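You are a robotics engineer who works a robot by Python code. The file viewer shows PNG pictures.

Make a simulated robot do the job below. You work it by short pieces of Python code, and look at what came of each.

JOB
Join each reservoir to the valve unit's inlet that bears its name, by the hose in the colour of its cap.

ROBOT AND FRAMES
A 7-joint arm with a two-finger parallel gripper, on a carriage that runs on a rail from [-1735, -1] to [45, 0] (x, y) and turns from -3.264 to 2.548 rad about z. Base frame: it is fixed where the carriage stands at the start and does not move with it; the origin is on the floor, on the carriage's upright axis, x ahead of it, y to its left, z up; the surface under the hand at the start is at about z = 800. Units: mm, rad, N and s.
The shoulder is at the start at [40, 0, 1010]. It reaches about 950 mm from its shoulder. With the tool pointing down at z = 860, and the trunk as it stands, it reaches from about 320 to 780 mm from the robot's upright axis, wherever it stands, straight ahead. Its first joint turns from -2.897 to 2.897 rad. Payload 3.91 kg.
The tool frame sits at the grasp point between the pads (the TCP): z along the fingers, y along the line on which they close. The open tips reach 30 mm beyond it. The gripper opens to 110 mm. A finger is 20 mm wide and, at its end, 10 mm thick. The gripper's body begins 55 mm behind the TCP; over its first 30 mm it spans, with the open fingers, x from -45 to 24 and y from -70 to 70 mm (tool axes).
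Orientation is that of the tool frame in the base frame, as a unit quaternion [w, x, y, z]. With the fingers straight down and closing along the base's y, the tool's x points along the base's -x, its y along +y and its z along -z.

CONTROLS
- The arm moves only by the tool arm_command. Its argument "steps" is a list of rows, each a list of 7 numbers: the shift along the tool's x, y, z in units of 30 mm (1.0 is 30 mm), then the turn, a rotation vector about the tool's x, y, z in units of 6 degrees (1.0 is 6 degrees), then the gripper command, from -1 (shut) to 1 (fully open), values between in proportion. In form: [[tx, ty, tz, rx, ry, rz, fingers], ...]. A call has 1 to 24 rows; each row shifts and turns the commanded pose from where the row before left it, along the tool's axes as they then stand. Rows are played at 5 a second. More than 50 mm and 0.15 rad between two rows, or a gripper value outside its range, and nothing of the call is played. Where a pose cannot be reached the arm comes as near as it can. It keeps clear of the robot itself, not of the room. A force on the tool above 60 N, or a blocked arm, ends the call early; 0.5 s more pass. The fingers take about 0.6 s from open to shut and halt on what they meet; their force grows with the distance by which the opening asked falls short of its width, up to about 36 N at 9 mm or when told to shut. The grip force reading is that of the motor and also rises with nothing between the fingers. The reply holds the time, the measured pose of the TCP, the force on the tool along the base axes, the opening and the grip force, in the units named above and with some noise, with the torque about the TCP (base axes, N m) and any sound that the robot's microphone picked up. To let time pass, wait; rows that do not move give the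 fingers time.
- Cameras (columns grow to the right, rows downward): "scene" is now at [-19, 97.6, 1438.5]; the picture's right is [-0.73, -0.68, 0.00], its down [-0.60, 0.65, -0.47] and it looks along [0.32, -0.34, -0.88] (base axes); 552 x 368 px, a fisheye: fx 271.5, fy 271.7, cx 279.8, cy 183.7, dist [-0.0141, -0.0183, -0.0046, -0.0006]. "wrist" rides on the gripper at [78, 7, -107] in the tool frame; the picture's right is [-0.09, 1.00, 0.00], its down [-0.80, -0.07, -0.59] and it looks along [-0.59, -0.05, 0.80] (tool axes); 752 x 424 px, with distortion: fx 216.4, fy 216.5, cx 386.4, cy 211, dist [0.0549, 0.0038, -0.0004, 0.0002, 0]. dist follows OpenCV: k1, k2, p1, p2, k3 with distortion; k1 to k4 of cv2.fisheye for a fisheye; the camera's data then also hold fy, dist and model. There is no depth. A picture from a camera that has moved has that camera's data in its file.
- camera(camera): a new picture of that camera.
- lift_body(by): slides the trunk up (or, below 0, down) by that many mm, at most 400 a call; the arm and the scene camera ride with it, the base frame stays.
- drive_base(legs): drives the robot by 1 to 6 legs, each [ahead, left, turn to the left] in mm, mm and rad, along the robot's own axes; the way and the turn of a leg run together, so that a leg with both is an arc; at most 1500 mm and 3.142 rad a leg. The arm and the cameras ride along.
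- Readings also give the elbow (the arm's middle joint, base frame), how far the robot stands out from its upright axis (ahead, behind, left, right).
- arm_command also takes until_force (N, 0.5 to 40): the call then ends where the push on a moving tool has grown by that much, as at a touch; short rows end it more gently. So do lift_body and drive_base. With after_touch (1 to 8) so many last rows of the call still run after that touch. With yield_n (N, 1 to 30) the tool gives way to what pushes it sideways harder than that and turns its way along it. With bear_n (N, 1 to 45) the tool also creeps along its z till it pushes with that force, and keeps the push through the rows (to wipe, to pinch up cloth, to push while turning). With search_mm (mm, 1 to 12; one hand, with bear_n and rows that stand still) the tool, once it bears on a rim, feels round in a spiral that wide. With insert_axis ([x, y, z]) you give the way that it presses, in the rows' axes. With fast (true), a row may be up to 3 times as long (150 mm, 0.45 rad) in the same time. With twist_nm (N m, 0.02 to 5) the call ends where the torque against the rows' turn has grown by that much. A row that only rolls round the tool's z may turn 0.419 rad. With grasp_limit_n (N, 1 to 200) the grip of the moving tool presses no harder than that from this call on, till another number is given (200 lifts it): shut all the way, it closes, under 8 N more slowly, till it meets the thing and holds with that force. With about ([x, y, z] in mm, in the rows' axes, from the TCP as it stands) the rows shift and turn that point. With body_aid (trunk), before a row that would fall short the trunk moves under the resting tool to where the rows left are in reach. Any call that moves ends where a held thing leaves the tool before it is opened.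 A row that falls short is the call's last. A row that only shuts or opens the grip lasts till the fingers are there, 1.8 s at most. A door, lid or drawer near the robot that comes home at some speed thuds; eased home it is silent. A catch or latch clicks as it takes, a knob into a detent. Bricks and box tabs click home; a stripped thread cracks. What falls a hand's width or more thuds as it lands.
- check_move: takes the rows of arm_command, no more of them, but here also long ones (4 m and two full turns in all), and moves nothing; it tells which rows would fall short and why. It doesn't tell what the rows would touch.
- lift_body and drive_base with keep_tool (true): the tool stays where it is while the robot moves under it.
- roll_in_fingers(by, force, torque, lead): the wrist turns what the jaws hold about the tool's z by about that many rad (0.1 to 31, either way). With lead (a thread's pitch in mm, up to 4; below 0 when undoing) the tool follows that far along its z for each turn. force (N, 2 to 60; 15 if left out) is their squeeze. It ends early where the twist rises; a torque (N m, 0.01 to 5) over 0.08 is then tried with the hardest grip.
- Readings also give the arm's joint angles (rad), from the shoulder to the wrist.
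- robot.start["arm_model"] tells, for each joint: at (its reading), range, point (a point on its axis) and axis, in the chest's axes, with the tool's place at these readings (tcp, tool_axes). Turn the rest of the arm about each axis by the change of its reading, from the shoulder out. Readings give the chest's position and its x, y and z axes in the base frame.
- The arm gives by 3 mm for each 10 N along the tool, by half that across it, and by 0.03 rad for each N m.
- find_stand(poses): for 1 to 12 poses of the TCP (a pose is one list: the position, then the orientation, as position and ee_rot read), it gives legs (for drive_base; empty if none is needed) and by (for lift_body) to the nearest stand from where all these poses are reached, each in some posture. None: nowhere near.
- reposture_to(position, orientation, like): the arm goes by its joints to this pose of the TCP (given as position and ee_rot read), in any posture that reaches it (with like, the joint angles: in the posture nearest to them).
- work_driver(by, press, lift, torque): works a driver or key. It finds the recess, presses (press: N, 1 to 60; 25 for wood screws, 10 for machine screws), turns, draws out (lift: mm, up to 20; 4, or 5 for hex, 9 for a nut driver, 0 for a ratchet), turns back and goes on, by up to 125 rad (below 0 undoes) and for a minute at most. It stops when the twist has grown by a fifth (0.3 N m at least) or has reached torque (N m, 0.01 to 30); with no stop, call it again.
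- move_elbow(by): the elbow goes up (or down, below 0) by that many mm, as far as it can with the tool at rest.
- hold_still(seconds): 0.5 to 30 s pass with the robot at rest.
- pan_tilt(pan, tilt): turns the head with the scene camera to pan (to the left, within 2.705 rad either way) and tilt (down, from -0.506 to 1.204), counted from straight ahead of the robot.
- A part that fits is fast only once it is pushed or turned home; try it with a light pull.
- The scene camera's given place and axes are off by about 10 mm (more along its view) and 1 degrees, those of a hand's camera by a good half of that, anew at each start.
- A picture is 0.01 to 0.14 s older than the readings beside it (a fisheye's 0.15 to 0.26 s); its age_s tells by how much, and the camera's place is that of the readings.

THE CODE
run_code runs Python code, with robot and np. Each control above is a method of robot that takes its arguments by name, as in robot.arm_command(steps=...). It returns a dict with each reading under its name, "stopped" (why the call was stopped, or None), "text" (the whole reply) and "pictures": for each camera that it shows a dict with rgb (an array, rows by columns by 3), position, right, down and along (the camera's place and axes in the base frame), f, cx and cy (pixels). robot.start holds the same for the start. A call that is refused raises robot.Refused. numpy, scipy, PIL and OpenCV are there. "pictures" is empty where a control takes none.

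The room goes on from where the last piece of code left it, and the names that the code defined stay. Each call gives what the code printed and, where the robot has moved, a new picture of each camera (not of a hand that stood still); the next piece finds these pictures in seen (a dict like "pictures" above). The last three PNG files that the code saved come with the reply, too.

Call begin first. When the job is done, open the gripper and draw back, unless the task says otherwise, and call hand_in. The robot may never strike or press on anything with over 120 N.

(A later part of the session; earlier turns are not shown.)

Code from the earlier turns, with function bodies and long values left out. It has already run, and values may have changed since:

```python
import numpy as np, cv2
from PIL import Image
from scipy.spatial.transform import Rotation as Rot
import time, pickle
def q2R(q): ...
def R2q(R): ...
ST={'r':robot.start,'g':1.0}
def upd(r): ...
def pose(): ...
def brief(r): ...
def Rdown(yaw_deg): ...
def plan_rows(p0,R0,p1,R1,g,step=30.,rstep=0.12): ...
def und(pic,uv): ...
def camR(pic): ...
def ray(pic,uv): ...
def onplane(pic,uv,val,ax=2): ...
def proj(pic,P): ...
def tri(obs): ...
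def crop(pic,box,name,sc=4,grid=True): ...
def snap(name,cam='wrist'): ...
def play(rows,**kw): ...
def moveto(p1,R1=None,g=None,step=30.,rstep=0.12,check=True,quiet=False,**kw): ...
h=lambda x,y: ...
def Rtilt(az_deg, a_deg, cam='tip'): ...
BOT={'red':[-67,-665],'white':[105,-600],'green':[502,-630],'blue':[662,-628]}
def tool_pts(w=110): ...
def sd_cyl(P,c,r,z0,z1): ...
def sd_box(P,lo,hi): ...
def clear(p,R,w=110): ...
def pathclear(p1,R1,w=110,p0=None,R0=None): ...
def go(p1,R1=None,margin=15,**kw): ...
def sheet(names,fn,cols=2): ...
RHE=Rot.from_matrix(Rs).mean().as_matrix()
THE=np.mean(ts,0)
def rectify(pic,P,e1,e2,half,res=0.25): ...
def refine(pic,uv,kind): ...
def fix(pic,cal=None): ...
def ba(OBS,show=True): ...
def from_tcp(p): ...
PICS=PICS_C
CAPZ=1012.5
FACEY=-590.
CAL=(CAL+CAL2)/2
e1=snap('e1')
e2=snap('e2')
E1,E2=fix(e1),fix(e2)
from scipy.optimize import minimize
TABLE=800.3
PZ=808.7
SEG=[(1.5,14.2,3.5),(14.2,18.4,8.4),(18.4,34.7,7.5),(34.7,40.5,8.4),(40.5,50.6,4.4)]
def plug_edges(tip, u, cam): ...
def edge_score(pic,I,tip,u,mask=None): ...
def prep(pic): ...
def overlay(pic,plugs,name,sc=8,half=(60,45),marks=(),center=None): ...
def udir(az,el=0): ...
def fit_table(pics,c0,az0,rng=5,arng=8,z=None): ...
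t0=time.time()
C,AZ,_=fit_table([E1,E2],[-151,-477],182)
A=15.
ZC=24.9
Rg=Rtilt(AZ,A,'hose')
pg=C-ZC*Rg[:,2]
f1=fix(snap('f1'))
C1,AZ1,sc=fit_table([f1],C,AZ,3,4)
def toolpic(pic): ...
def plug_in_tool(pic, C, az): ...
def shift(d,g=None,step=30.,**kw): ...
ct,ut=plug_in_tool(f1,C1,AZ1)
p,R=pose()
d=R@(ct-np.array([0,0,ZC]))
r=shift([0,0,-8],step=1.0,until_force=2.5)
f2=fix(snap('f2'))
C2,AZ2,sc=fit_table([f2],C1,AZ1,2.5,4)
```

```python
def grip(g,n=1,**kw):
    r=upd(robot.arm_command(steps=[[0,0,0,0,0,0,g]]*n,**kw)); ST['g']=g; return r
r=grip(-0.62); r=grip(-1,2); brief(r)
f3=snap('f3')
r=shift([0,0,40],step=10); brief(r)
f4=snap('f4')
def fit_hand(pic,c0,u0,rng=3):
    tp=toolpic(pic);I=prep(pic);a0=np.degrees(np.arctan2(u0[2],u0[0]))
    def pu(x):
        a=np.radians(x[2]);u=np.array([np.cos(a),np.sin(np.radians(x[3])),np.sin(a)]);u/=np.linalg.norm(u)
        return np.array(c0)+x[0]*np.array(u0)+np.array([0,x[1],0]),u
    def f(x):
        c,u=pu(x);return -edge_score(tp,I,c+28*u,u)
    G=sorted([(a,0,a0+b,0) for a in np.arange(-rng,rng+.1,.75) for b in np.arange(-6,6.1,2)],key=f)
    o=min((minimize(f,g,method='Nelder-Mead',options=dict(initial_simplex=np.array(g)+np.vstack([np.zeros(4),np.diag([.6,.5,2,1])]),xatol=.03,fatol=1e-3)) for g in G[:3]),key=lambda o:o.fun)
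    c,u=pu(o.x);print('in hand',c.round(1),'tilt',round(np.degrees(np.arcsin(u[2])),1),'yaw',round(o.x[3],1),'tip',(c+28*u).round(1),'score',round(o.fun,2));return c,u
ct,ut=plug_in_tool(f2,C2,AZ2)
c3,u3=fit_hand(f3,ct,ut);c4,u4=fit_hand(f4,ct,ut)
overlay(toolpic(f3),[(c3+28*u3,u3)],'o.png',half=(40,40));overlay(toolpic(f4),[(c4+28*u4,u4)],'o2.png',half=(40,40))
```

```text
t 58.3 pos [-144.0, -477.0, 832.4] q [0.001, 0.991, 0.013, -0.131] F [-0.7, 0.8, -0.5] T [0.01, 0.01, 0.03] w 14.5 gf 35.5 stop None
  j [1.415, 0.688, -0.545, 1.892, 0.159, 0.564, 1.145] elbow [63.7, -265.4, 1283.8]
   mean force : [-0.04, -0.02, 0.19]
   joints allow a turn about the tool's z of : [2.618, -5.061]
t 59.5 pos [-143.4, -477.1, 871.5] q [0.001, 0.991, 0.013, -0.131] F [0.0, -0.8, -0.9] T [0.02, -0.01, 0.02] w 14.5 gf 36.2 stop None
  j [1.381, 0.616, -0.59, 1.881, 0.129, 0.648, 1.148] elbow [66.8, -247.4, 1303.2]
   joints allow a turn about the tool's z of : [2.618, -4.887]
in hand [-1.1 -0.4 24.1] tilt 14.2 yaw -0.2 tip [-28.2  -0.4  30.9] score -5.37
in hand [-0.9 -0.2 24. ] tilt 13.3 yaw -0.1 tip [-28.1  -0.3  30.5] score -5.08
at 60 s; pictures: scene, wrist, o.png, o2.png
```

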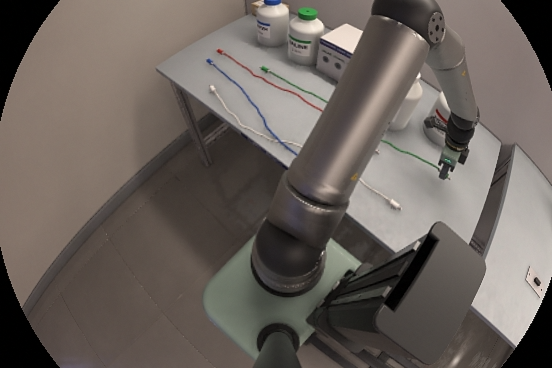

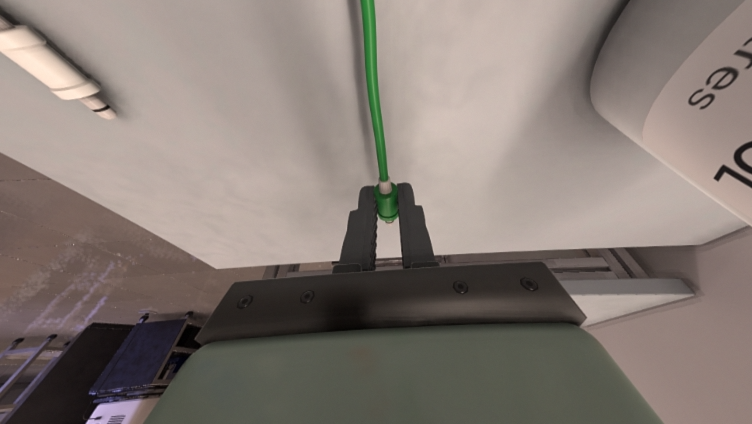

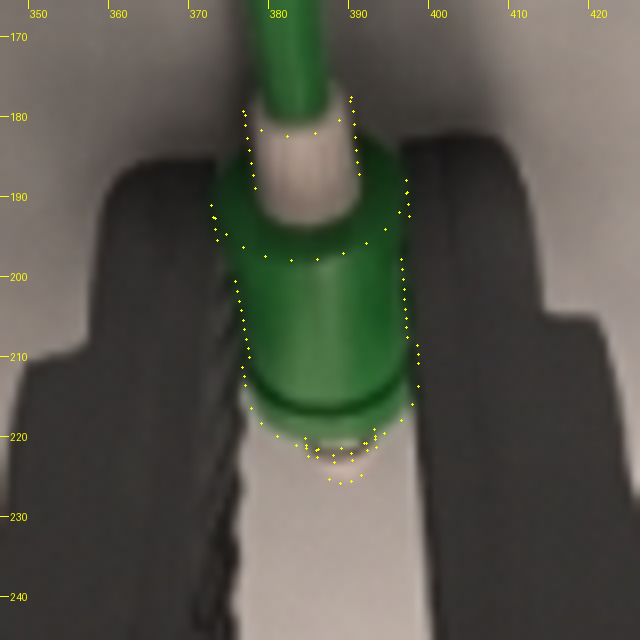

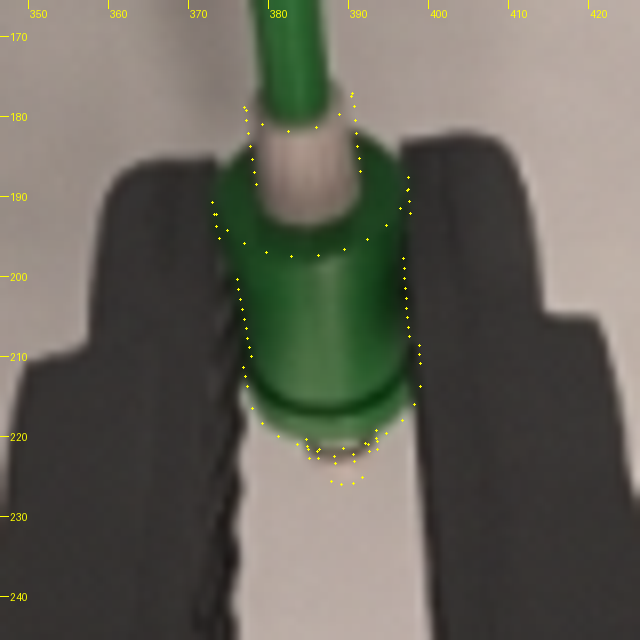

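```python
HC,HU=np.array([-0.9,-0.3,24.0]),np.array([-np.cos(np.radians(14.7)),0,np.sin(np.radians(14.7))])
r=go([-90,-455,980],Rtilt(205,A,'hose'),step=15,rstep=0.06)
r=go([60,-450,1040],Rtilt(250,A,'hose'),step=15,rstep=0.06)
g1=snap('g1'); gs=snap('gs1','scene')
crop(gs,(180,0,552,260),'s.png',3)
```

```text
clearance (39.6, 'table', 'finger', np.float64(0.0))
t 61.8 pos [-89.4, -456.0, 980.3] q [0.029, 0.968, 0.214, -0.127] F [0.5, -0.5, -0.1] T [-0.04, 0.0, -0.01] w 14.5 gf 36.0 stop None
  j [1.246, 0.297, -0.597, 1.972, -0.054, 0.756, 0.935] elbow [63.6, -143.1, 1363.0]
   joints allow a turn about the tool's z of : [2.967, -4.189]
  err [ 0.6 -1.   0.3] [-0.08 -0.07 -0.05]
clearance (64.9, 'white', 'finger', np.float64(0.87))
t 65.0 pos [60.5, -449.4, 1039.3] q [0.075, 0.811, 0.571, -0.107] F [0.0, 0.1, 0.1] T [0.0, -0.01, -0.01] w 14.5 gf 36.0 stop None
  j [1.082, 0.093, -0.415, 2.007, -0.098, 0.813, 0.482] elbow [56.2, -69.7, 1383.7]
   joints allow a turn about the tool's z of : [2.618, -3.491]
  err [ 0.5  0.6 -0.7] [0.   0.03 0.29]
at 65 s; pictures: scene, wrist, s.png
```

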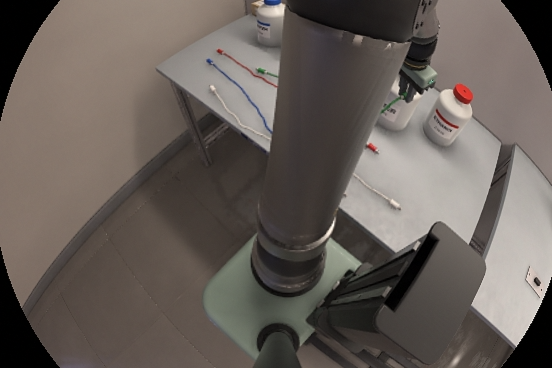

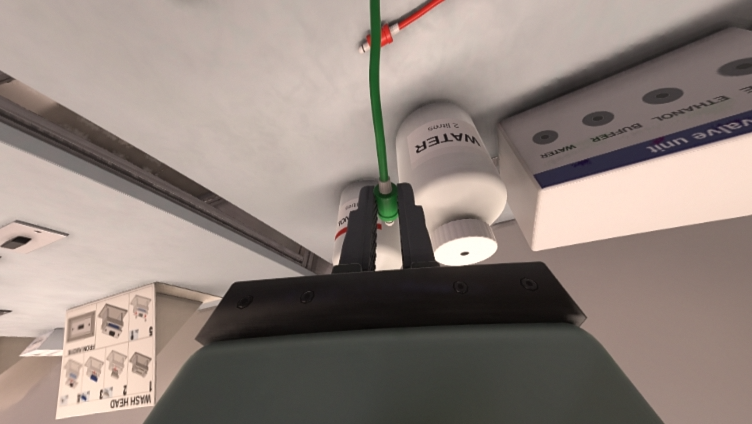

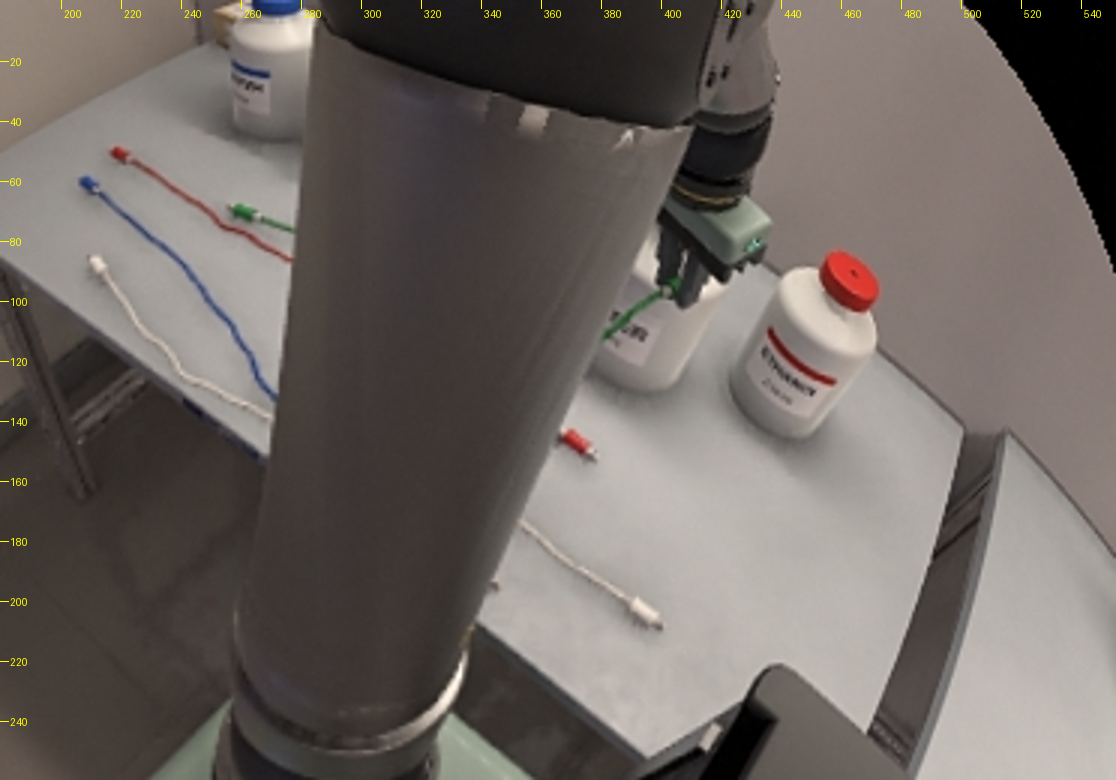

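```python
r=go([260,-490,1010],Rtilt(270,A,'hose'),step=15,rstep=0.06)
gs=snap('gs2','scene'); crop(gs,(140,0,512,260),'s.png',3)
r=go([383,-510,960],Rtilt(270,A,'hose'),step=12,rstep=0.06)
gs=snap('gs3','scene'); crop(gs,(140,0,512,260),'s2.png',3)
```

```text
clearance (53.2, 'white', 'finger', np.float64(0.43))
t 68.4 pos [257.8, -491.1, 1011.9] q [0.094, 0.702, 0.7, -0.092] F [-0.8, 1.0, -0.3] T [-0.01, -0.01, -0.01] w 14.5 gf 35.6 stop None
  j [0.942, 0.333, -0.204, 1.766, -0.059, 0.806, 0.483] elbow [126.5, -133.2, 1355.2]
   joints allow a turn about the tool's z of : [3.316, -4.189]
  err [-2.2 -1.1  1.9] [-0.11 -0.18 -0.14]
clearance (62.6, 'unit', 'finger', np.float64(1.0))
t 71.1 pos [382.6, -508.4, 958.5] q [0.094, 0.702, 0.7, -0.092] F [-0.9, 0.2, -0.1] T [-0.03, 0.0, 0.0] w 14.5 gf 36.1 stop None
  j [0.792, 0.588, -0.192, 1.518, -0.063, 0.829, 0.67] elbow [204.9, -177.5, 1303.4]
   joints allow a turn about the tool's z of : [2.967, -4.189]
  err [-0.4  1.6 -1.5] [-0.11 -0.18 -0.14]
at 72 s; pictures: scene, wrist, s.png, s2.png
```

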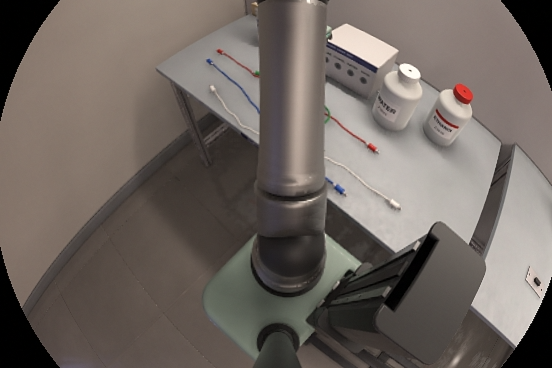

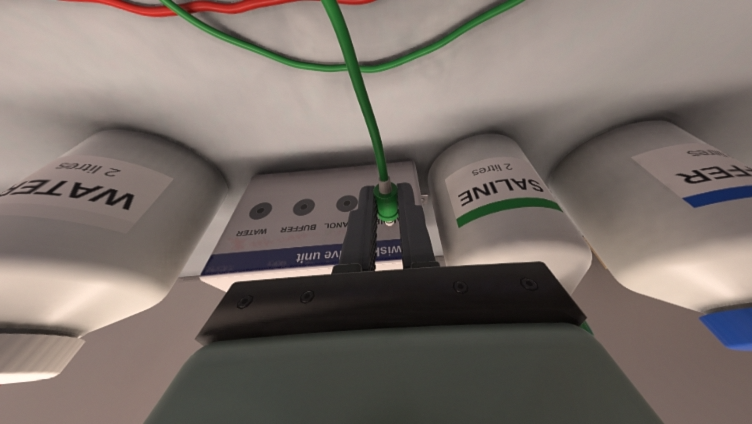

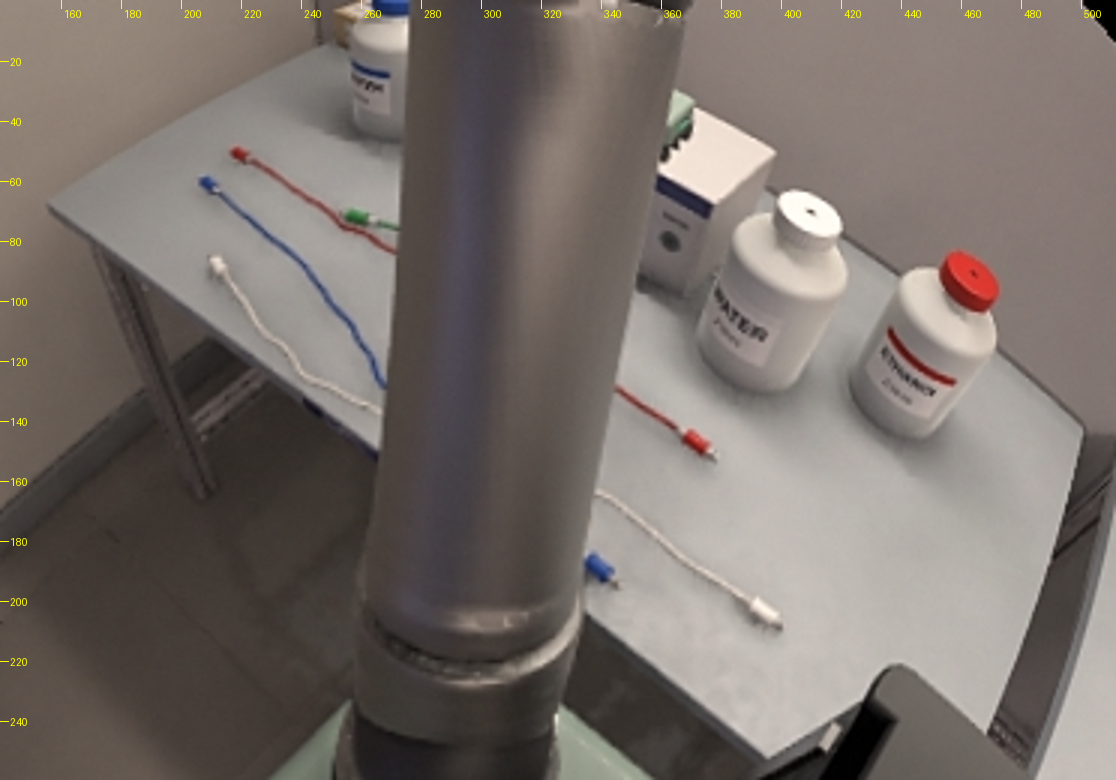

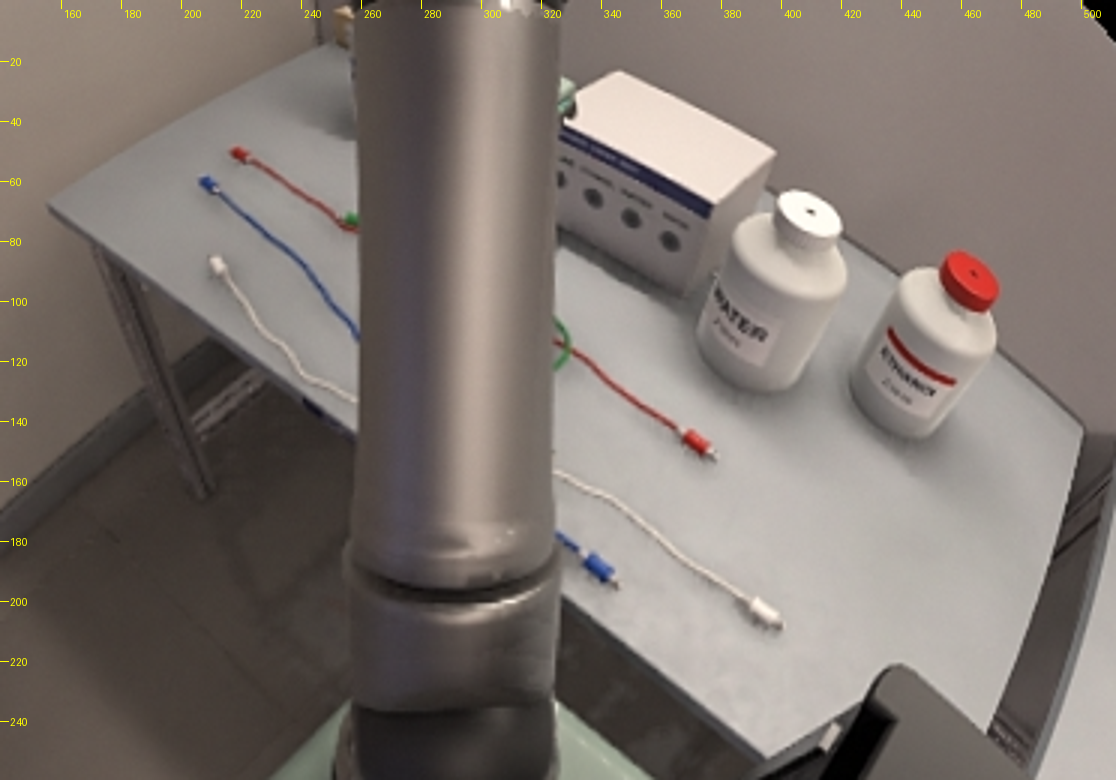

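```python
def circ(c,r,z,n=60): t=np.linspace(0,2*np.pi,n); return np.c_[c[0]+r*np.cos(t),c[1]+r*np.sin(t),np.full(n,z)]
def ov(pic,marks,name,box=(0,0,752,424),sc=2):
    im=np.array(crop(pic,box,name,sc))
    for M in marks:
        M=np.array(M,float);M=M[((M-pic['position'])@camR(pic))[:,2]>10]
        if len(M)==0: continue
        for q in proj(pic,M):
            if np.abs(q).max()<2000: cv2.circle(im,(int((q[0]-box[0]+.5)*sc),int((q[1]-box[1]+.5)*sc)),1,(255,0,255),-1)
    Image.fromarray(im).save(name)
def line(a,b,n=40): return np.linspace(a,b,n)
M=[]
for n in('green','white'):
    c=BOT[n];M+=[circ(c,58,803),circ(c,58,955),circ(c,30,1012),circ(c,30,992)]
M+=[line([188,-590,940],[422,-590,940]),line([188,-590,800],[422,-590,800]),line([188,-590,800],[188,-590,940]),line([422,-590,800],[422,-590,940])]
ov(fix(PICS['b1']),M,'o.png',(100,80,700,330),3)
tp=toolpic(g1)
for uv in[(234,282),(544,261)]: print('z=-55',onplane(tp,uv,-55).round(1))
for uv in[(197,340),(586,318),(205,346),(580,326),(146,423),(662,423)]: print('x=24',onplane(tp,uv,24,0).round(1))
def pose_for(tip,u,side,HC=None,HU=None):
    # tool pose that puts the held plug's tip at `tip`, pointing along u, with the tool body toward `side`
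    HC=globals()['HC'] if HC is None else HC; HU=globals()['HU'] if HU is None else HU
    u=np.array(u,float);u/=np.linalg.norm(u);s=np.array(side,float);s-=u*(s@u);s/=np.linalg.norm(s)
    st=np.array([0,0,-1.]);st-=HU*(st@HU);st/=np.linalg.norm(st)
    R=np.column_stack([u,s,np.cross(u,s)])@np.column_stack([HU,st,np.cross(HU,st)]).T
    return np.array(tip,float)-R@(HC+28*HU),R
INL={'white':np.array([227.5,-590,869.3]),'blue':np.array([279.4,-590,869.3]),'red':np.array([331.4,-590,869.3]),'green':np.array([383.5,-590,869.3])}
for roll in(0,5,10,15):
    p,R=pose_for(INL['green']+[0,-14,0],[0,-1,0],[-np.sin(np.radians(roll)),0,np.cos(np.radians(roll))]); print(roll,clear(p,R,15)[:3])
```

```text
z=-55 [[ 22.2 -55.3 -55. ]]
z=-55 [[ 22.2  55.3 -55. ]]
x=24 [[ 24.  -52.9 -75.1]]
x=24 [[ 24.   53.3 -75. ]]
x=24 [[ 24.  -49.5 -76.9]]
x=24 [[ 24.   50.5 -77. ]]
x=24 [[ 24.  -51.6 -91. ]]
x=24 [[ 24.   51.8 -93.5]]
0 [(-5.6, 'green', 'body'), (3.7, 'unit', 'finger'), (60.4, 'table', 'finger')]
5 [(0.2, 'green', 'body'), (3.7, 'unit', 'finger'), (59.0, 'table', 'finger')]
10 [(3.5, 'unit', 'body'), (7.4, 'green', 'body'), (57.6, 'table', 'finger')]
15 [(-4.1, 'unit', 'body'), (16.6, 'green', 'body'), (56.3, 'table', 'finger')]
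at 72 s; pictures: o.png
```

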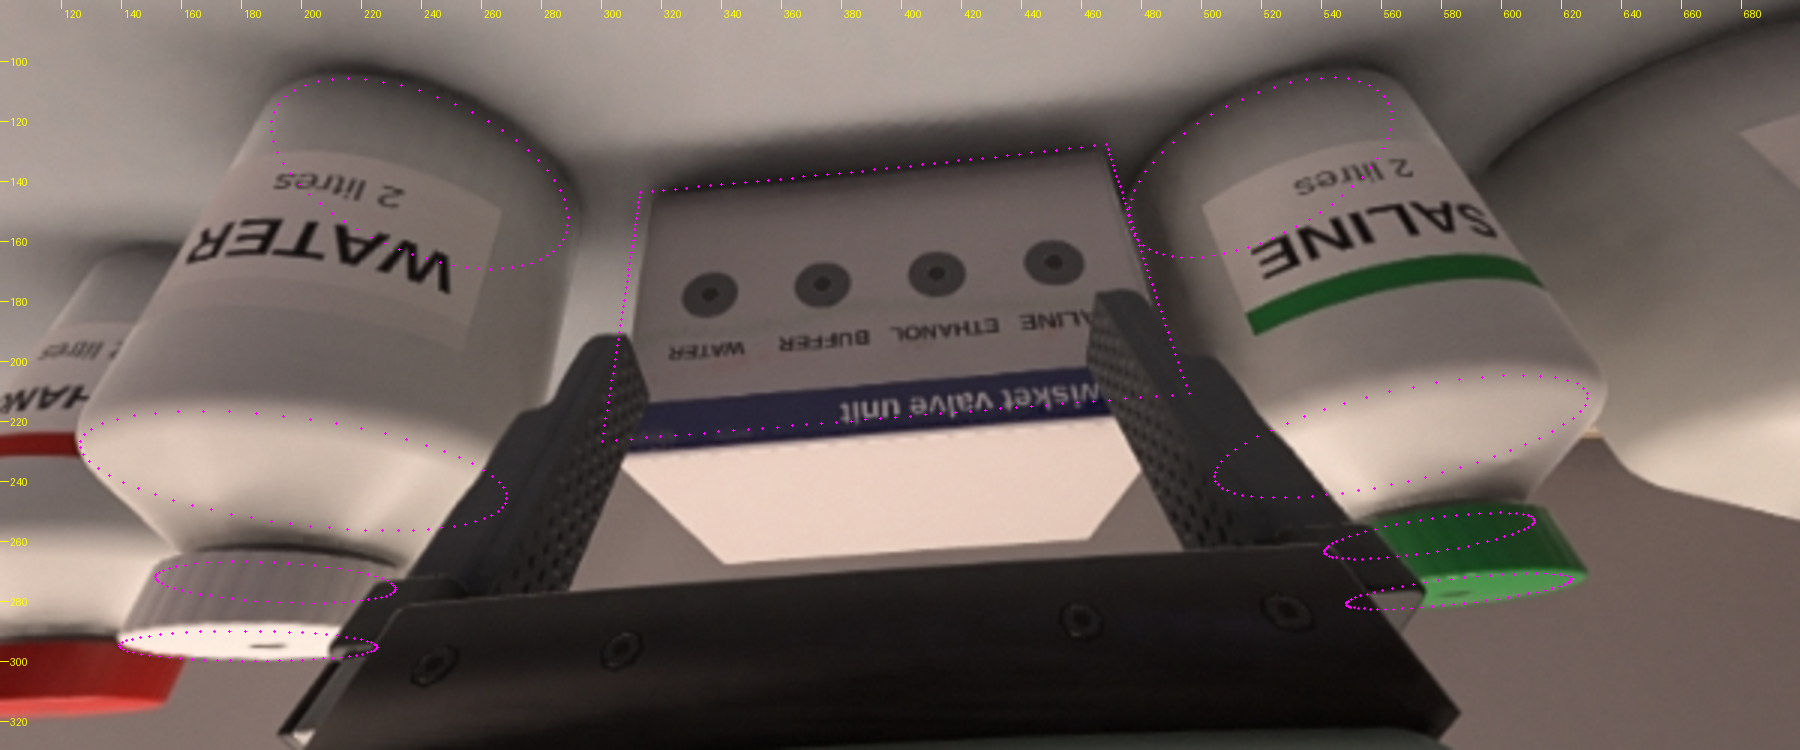

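```python
def tool_pts(w=110):
    P=[];L=[];hw=max(56,w/2+16)
    for sy in(-1,1):
        for x in(-10,10):
            for z in (30,15,0,-20,-40,-55):
                for y in (w/2,w/2+(10 if z>10 else 16)): P.append([x,sy*y,z]);L.append('finger')
    for x in(-45,-25,0,24):
        for y in(-hw,-28,0,28,hw):
            for z in(-55,-70,-85): P.append([x,y,z]);L.append('body')
    for x in(-50,0,45):
        for y in(-58,0,58):
            for z in(-110,-140): P.append([x,y,z]);L.append('back')
    for z in(-170,-205,-250):
        for t in np.arange(0,6.28,0.785): P.append([55*np.cos(t),55*np.sin(t),z]);L.append('wrist')
    cr=np.array([-0.09,1,0]);cd=np.array([-0.8,-0.07,-0.59]);ca=np.array([-0.59,-0.05,0.8])
    for i in(-24,24):
        for j in(-24,24):
            for k in(3,-32): P.append(np.array([86,4,-106])+i*cr+j*cd+k*ca);L.append('cam')
    return np.array(P,float),L
def clear(p,R,w=110):
    T,L=tool_pts(w);P=T@R.T+p
    D={'table':P[:,2]-TABLE,'unit':sd_box(P,[190,-780,800],[420,FACEY,946])}
    for n,c in BOT.items(): D[n]=np.minimum.reduce([sd_cyl(P,c,60.5,800,960),sd_cyl(P,c,52,800,972),sd_cyl(P,c,42,800,982),sd_cyl(P,c,32,800,CAPZ)])
    return sorted([(round(float(d.min()),1),n,L[int(d.argmin())]) for n,d in D.items()])
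side=[-np.sin(np.radians(3)),0,np.cos(np.radians(3))]
print(clear(*pose_for(INL['green']+[0,-14,0],[0,-1,0],side),15)[:4])
p,R=pose_for(INL['green']+[0,40,0],[0,-1,0],side); r=go(p,R,step=12)
h1=fix(snap('h1'))
p,R=pose_for(INL['green']+[0,15,0],[0,-1,0],side); r=go(p,R,step=6)
h2=fix(snap('h2'))
def tool2base(pic):
    tp=toolpic(pic); M=camR(pic)@camR(tp).T; return pic['position']-M@tp['position'],M
def ringy(c,r,n=40): t=np.linspace(0,2*np.pi,n); return np.c_[c[0]+r*np.cos(t),np.full(n,c[1]),c[2]+r*np.sin(t)]
def inlet_check(pic,col,others,name='o.png'):
    d=[]
    for k in others:
        u,c,vis=refine(pic,proj(pic,INL[k])[0],'in'); Q=onplane(pic,u,FACEY,1)[0]; d.append(Q-INL[k]); print(k,(Q-INL[k]).round(1),round(c[2],1))
    o,M=tool2base(pic); tip=o+M@(HC+28*HU); d=np.mean(d,0) if d else np.zeros(3)
    e=tip-(INL[col]+d); print('tip - inlet (picture)',e.round(1),'axis',(M@HU).round(3))
    overlay(pic,[(tip,M@HU)],name,sc=7,half=(90,50),marks=[ringy(INL[k],r_) for k in INL for r_ in(4.2,12.9)])
    return e
inlet_check(h1,'green',['blue','red'],'o.png'); inlet_check(h2,'green',['blue','red'],'o2.png')
```

```text
[(3.7, 'unit', 'finger'), (10.0, 'green', 'body'), (59.5, 'table', 'finger'), (168.6, 'white', 'body')]
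clearance (42.1, 'green', 'body', np.float64(1.0))
t 73.1 pos [382.6, -515.1, 893.9] q [0.108, 0.703, 0.699, -0.071] F [-0.6, -0.7, 0.1] T [-0.02, -0.03, -0.01] w 14.5 gf 35.6 stop None
  j [0.838, 0.674, -0.159, 1.571, -0.01, 0.665, 0.63] elbow [213.5, -202.5, 1282.4]
   joints allow a turn about the tool's z of : [3.142, -4.363]
  err [ 0.  -0.1  1.6] [ 0.15 -0.02  0.07]
clearance (21.9, 'unit', 'body', np.float64(1.0))
t 74.5 pos [382.4, -540.4, 891.1] q [0.108, 0.703, 0.699, -0.072] F [0.4, 0.7, 0.2] T [0.01, 0.02, 0.02] w 14.5 gf 36.1 stop None
  j [0.871, 0.721, -0.152, 1.485, 0.0, 0.7, 0.6] elbow [216.8, -215.8, 1266.9]
   joints allow a turn about the tool's z of : [2.967, -4.189]
  err [-0.2 -0.4 -1.2] [0.07 0.06 0.05]
blue [ 0.8  0.  -0.2] 13.3
red [-0.2  0.  -0.5] 12.8
tip - inlet (picture) [ 0.5 38.3  0.3] axis [ 0.003 -1.    -0.   ]
blue [0.4 0.  1. ] 13.5
red [0.2 0.  1.1] 13.5
tip - inlet (picture) [ 0.8 15.6 -0.7] axis [ 0.003 -1.    -0.001]
at 74 s; pictures: scene, wrist, o.png, o2.png
```

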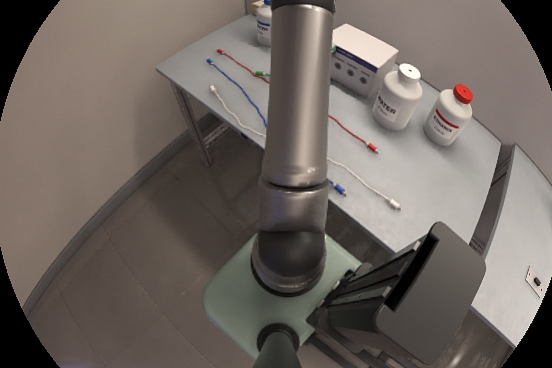

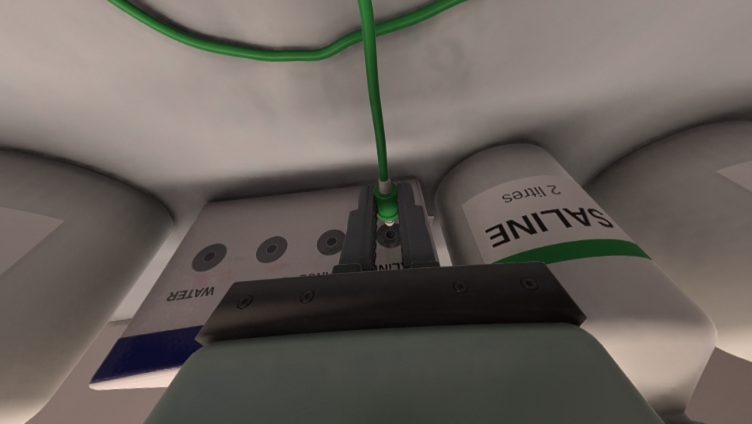

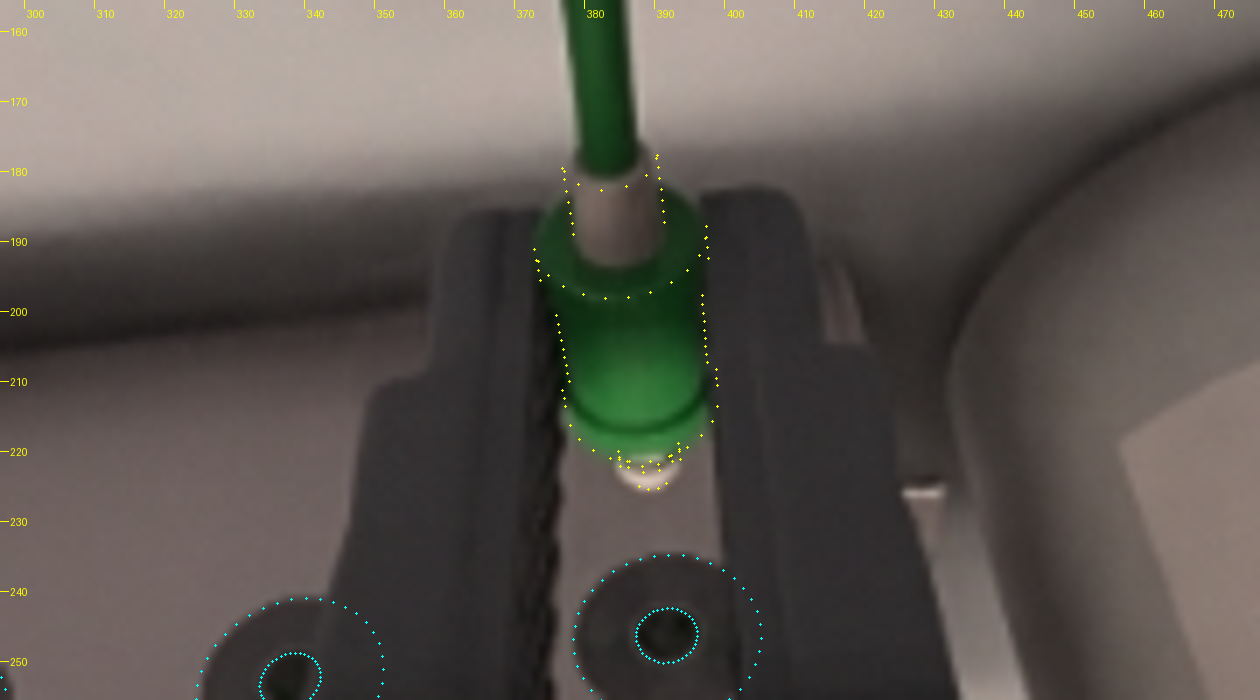

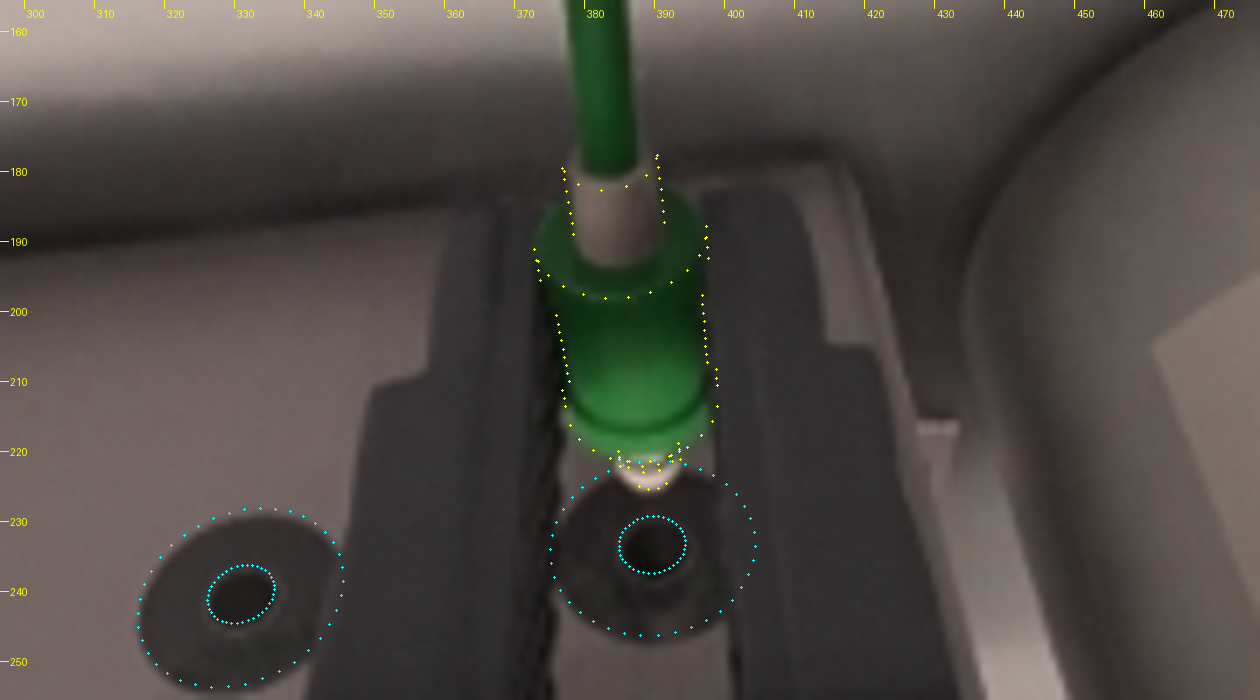

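```python
r=shift([-0.6,-12.5,0.7],step=3,until_force=5); brief(r)
h3=fix(snap('h3')); e=inlet_check(h3,'green',['blue','red'],'o.png')
```

```text
t 75.8 pos [382.4, -552.4, 891.8] q [0.108, 0.703, 0.699, -0.072] F [-0.3, -0.4, -0.4] T [0.01, -0.05, -0.04] w 14.5 gf 35.8 stop None
  j [0.901, 0.742, -0.129, 1.436, -0.016, 0.724, 0.599] elbow [213.3, -225.5, 1262.0]
   joints allow a turn about the tool's z of : [2.967, -4.189]
blue [ 0.7  0.  -0.9] 13.5
red [ 0.5  0.  -0.9] 13.5
tip - inlet (picture) [ 0.5  2.3 -0.2] axis [ 0.004 -1.    -0.001]
at 76 s; pictures: scene, wrist, o.png
```

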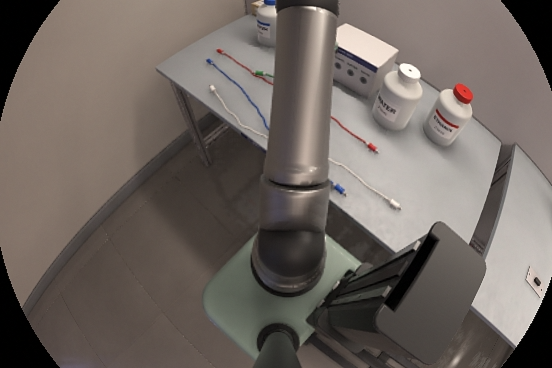

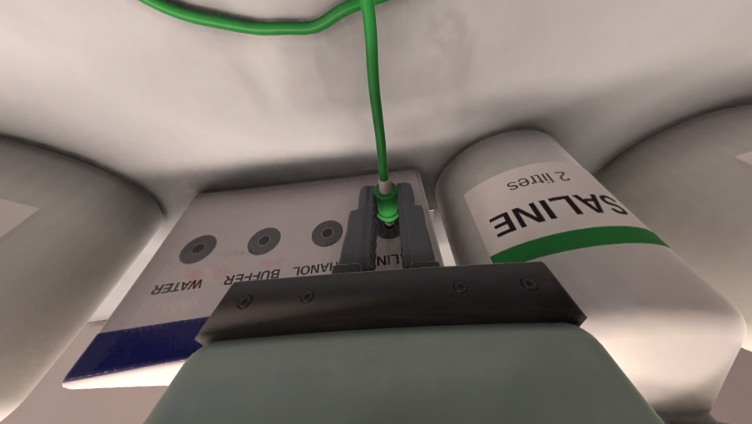

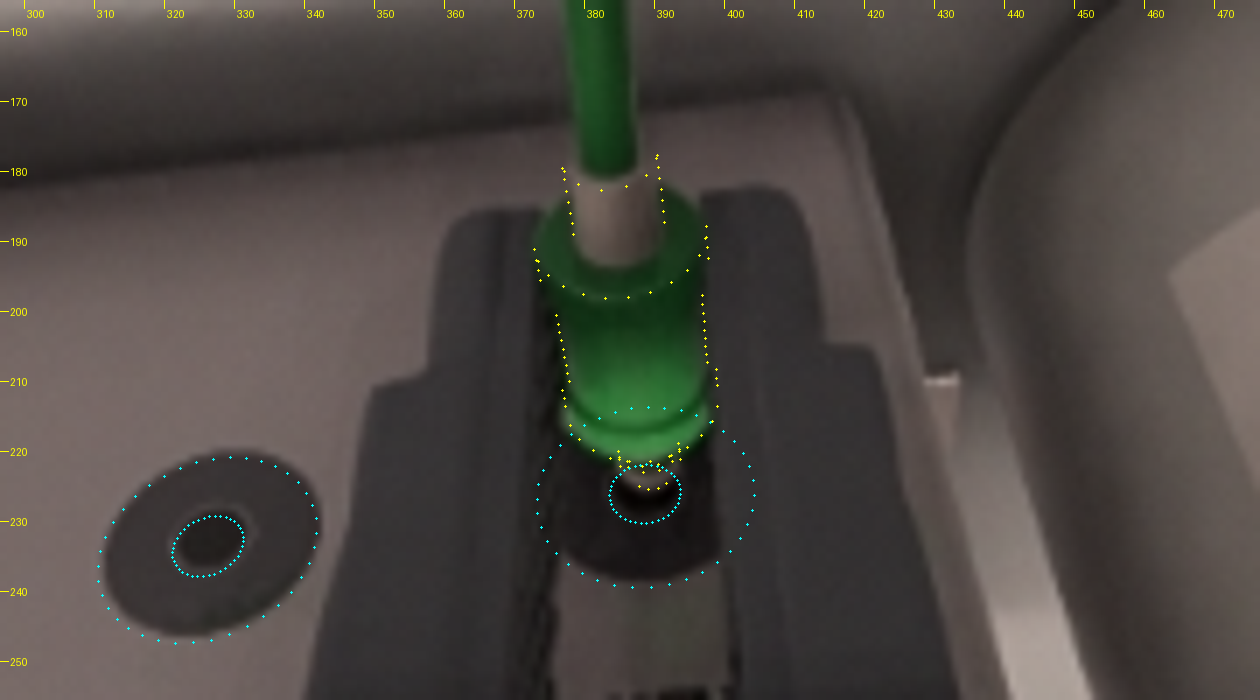

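```python
def tipnow():
    p,R=pose(); return p+R@(HC+28*HU)
def push(d,n,F,step=1.0):
    r=shift(np.array(d,float)*n*step,step=step,until_force=F)
    extra=[l for l in r['text'].split('\n') if any(k in l.lower() for k in('sound','click','heard','micro','thud'))]
    r2=upd(robot.hold_still(seconds=0.5))
    extra+=[l for l in r2['text'].split('\n') if any(k in l.lower() for k in('sound','click','heard','micro','thud'))]
    print('tip',tipnow().round(1),'F',r['wrist_force'],'mean',r2['mean force'],'T',r2['ft_torque'],'w',r2['grip_width'],extra)
    return r
print(tipnow())
r=push([-0.02,-1,0],18,8); print(r['text'])
h4=fix(snap('h4')); e=inlet_check(h4,'green',['blue','red'],'o.png')
```

```text
[ 383.31008997 -587.33321553  868.78819518]
STOPPED stopped in row 6: the force on the tool changed by as much as was asked; the commanded pose now lies on the row's line, as far along as the tool got
tip [ 383.3 -592.7  870.5] F [-0.4, 0.0, 2.0] mean [-0.48, -0.4, 2.14] T [-0.15, 0.02, 0.04] w 14.5 []
clock: 77.5
position: [382.3, -557.8, 893.3]
ee_rot: [0.11, 0.702, 0.7, -0.074]
wrist_force: [-0.4, 0.0, 2.0]
ft_torque: [-0.13, -0.01, 0.01]
grip_width: 14.5
grasp_force: 35.8
joint angles: [0.904, 0.749, -0.131, 1.424, -0.016, 0.728, 0.595]
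elbow: [210.7, -229.8, 1259.7]
joints allow a turn about the tool's z of: [2.967, -4.189]
trunk travel left (down, up): [-454.0, 136.0]
robot x, y, heading: [-1.5, -1.2, 0.004]
stands out: [436.0, 1945.0, 227.0, 586.0]
chest position: [0.7, -0.3, 1007.9]
chest axes: [[1.0, 0.0, 0.0001], [0.0, 1.0, -0.0001], [-0.0001, 0.0001, 1.0]]
head pan, tilt: [-0.824, 1.082]
stopped in row 6: the force on the tool changed by as much as was asked; the commanded pose now lies on the row's line, as far along as the tool got
blue [-0.6  0.   1.3] 13.5
red [-1.   0.   1.2] 13.5
tip - inlet (picture) [-0.6 -2.9 -0.1] axis [ 0.003 -1.     0.003]
at 78 s; pictures: scene, wrist, o.png
```

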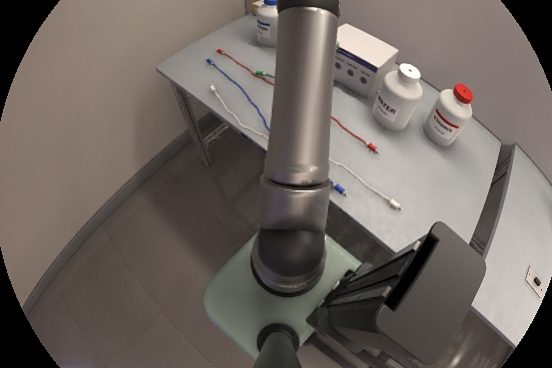

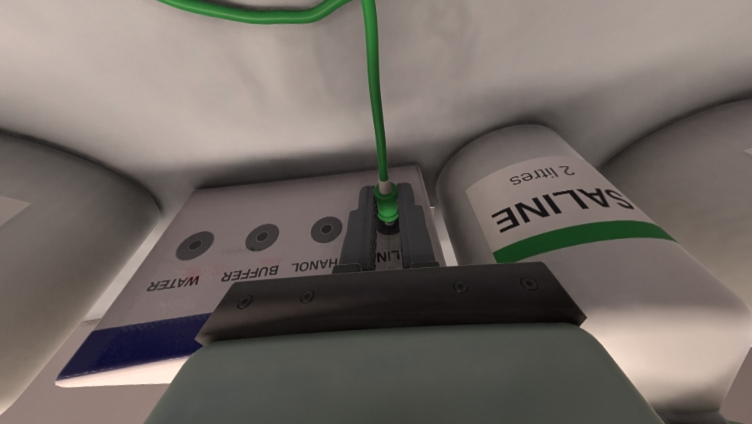

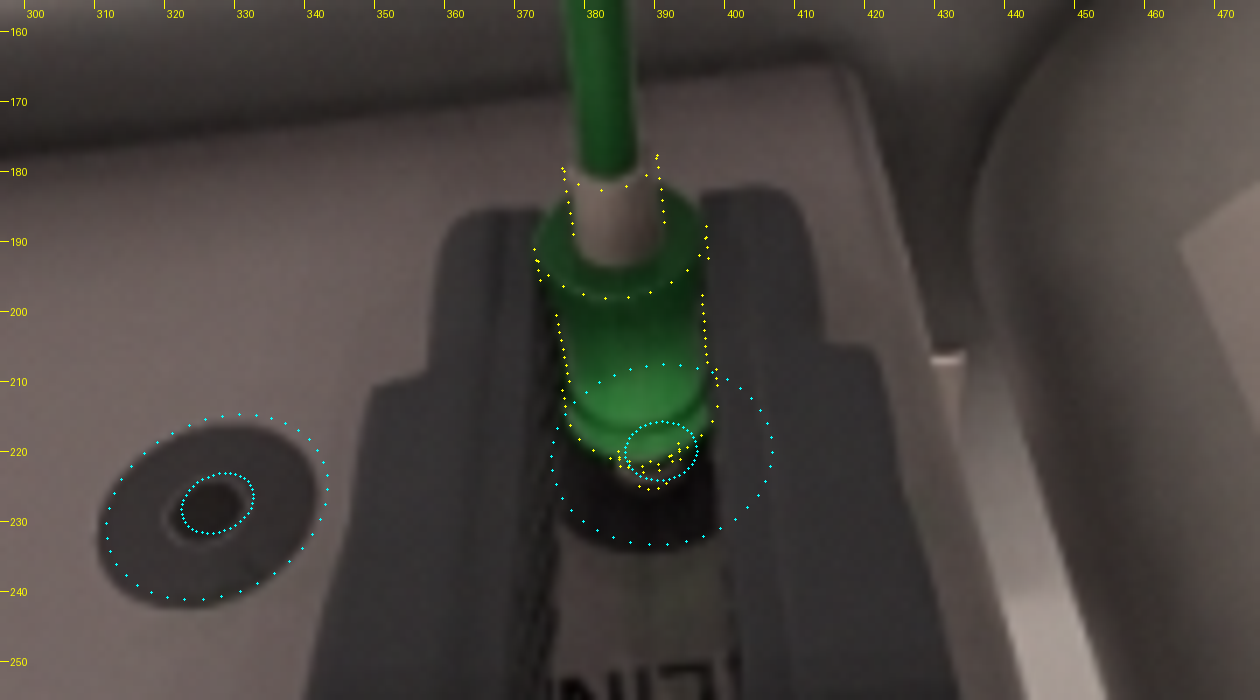

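```python
r=shift([0,0,0.7]); r=upd(robot.hold_still(seconds=0.5)); print(tipnow().round(1),r['mean force'],r['ft_torque'])
r=push([0,-1,0],13,12); print(r['text'].split('\n')[-2:])
h4=fix(snap('h5')); e=inlet_check(h4,'green',['blue','red'],'o.png')
```

```text
[ 382.5 -591.9  869.9] [-1.05, 1.18, 1.1] [0.02, 0.04, -0.07]
STOPPED stopped in row 13: the force on the tool changed by as much as was asked; the commanded pose now lies on the row's line, as far along as the tool got
tip [ 383.4 -602.5  870.1] F [0.9, -2.6, -0.4] mean [0.41, -2.91, -0.69] T [-0.04, 0.02, 0.01] w 14.5 ['heard: snap']
['heard: snap', "stopped in row 13: the force on the tool changed by as much as was asked; the commanded pose now lies on the row's line, as far along as the tool got"]
blue [-0.3  0.   1.7] 13.5
red [-0.5  0.   1.6] 13.6
tip - inlet (picture) [ -0.2 -12.6   0.5] axis [ 0.002 -1.     0.001]
at 83 s; pictures: scene, wrist, o.png
```

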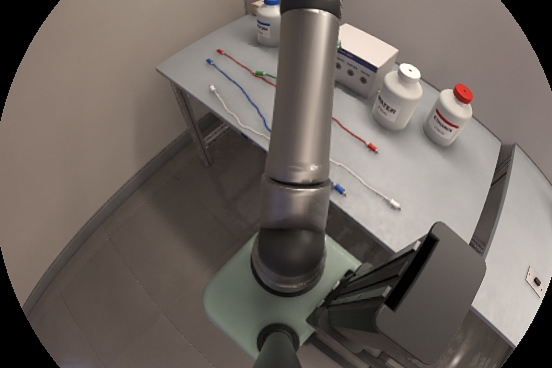

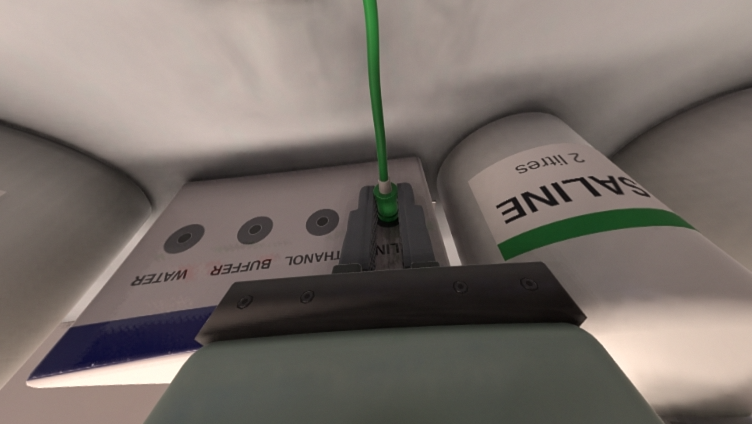

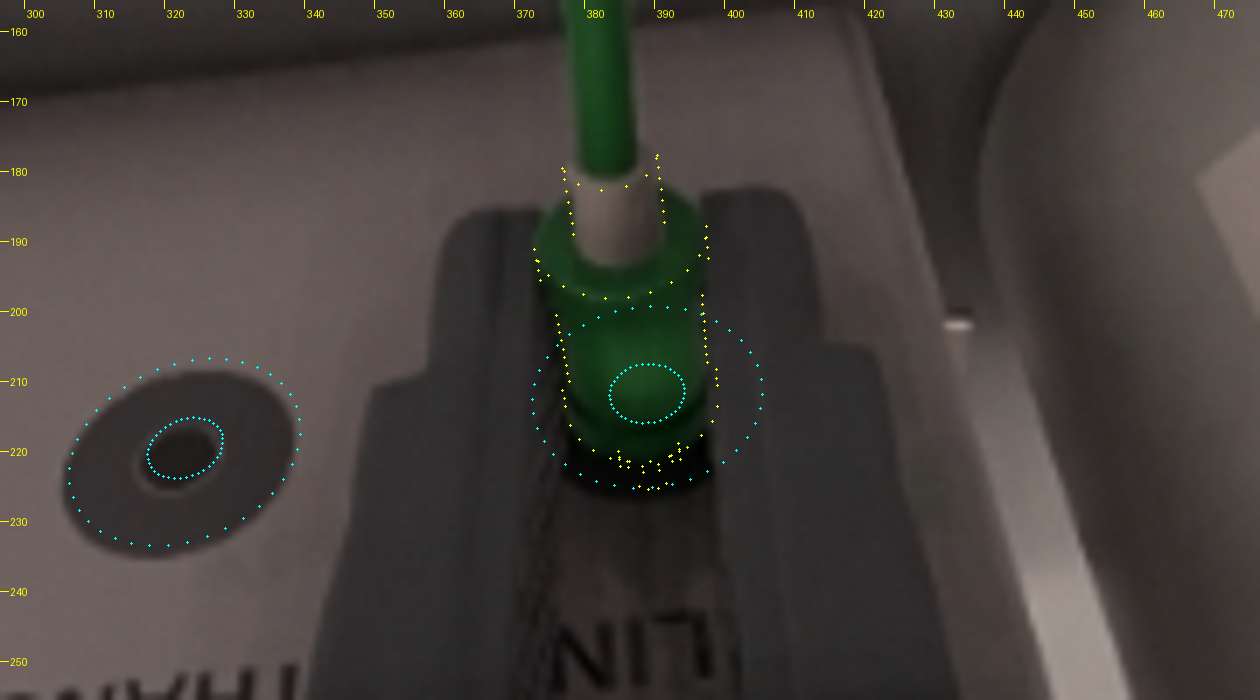

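```python
r=push([0,-1,0],10,15,step=0.5)
r=push([0,1,0],6,6,step=0.5)
```

```text
tip [ 383.4 -602.6  870.2] F [-0.9, 5.7, 0.9] mean [-1.27, 6.23, 0.87] T [0.1, 0.03, -0.04] w 14.5 []
tip [ 383.5 -602.6  870.1] F [-0.2, 0.5, 1.2] mean [-0.66, 0.36, 1.98] T [-0.08, 0.05, -0.02] w 14.5 []
at 88 s; pictures: scene, wrist
```

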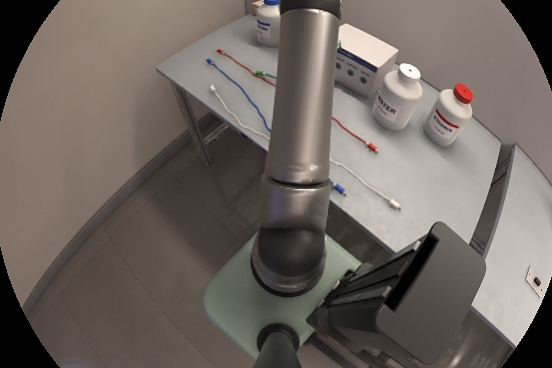

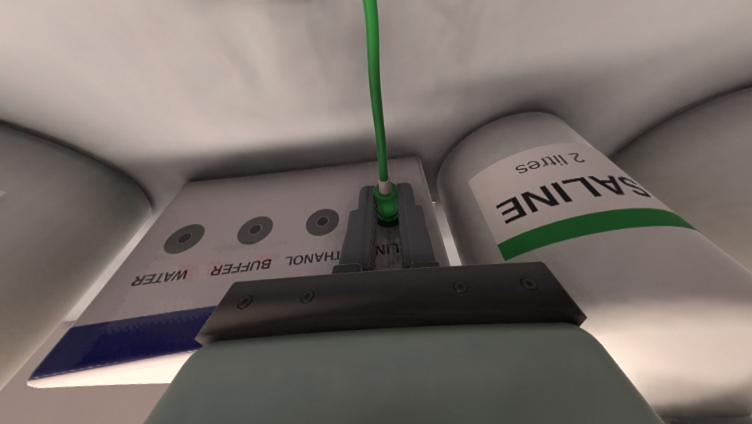

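```python
r=push([0,1,0],6,7,step=0.5)
def relax(n=2):
    for i in range(n):
        r=upd(robot.hold_still(seconds=0.5)); F=np.array(r['mean force'])
        if np.linalg.norm(F)<1.5: break
        d=F*0.35; d*=min(1,3/np.linalg.norm(d)); shift(d,step=1.5)
    r=upd(robot.hold_still(seconds=0.5)); print('relaxed',r['mean force'],tipnow().round(1))
relax()
```

```text
STOPPED stopped in row 6: the force on the tool changed by as much as was asked; the commanded pose now lies on the row's line, as far along as the tool got
tip [ 383.4 -602.6  870.3] F [-1.4, -0.9, -0.4] mean [-0.44, -0.49, -0.49] T [-0.04, 0.01, -0.01] w 14.5 []
relaxed [-0.68, -0.53, -0.2] [ 383.4 -602.6  870.3]
at 91 s; pictures: scene, wrist
```

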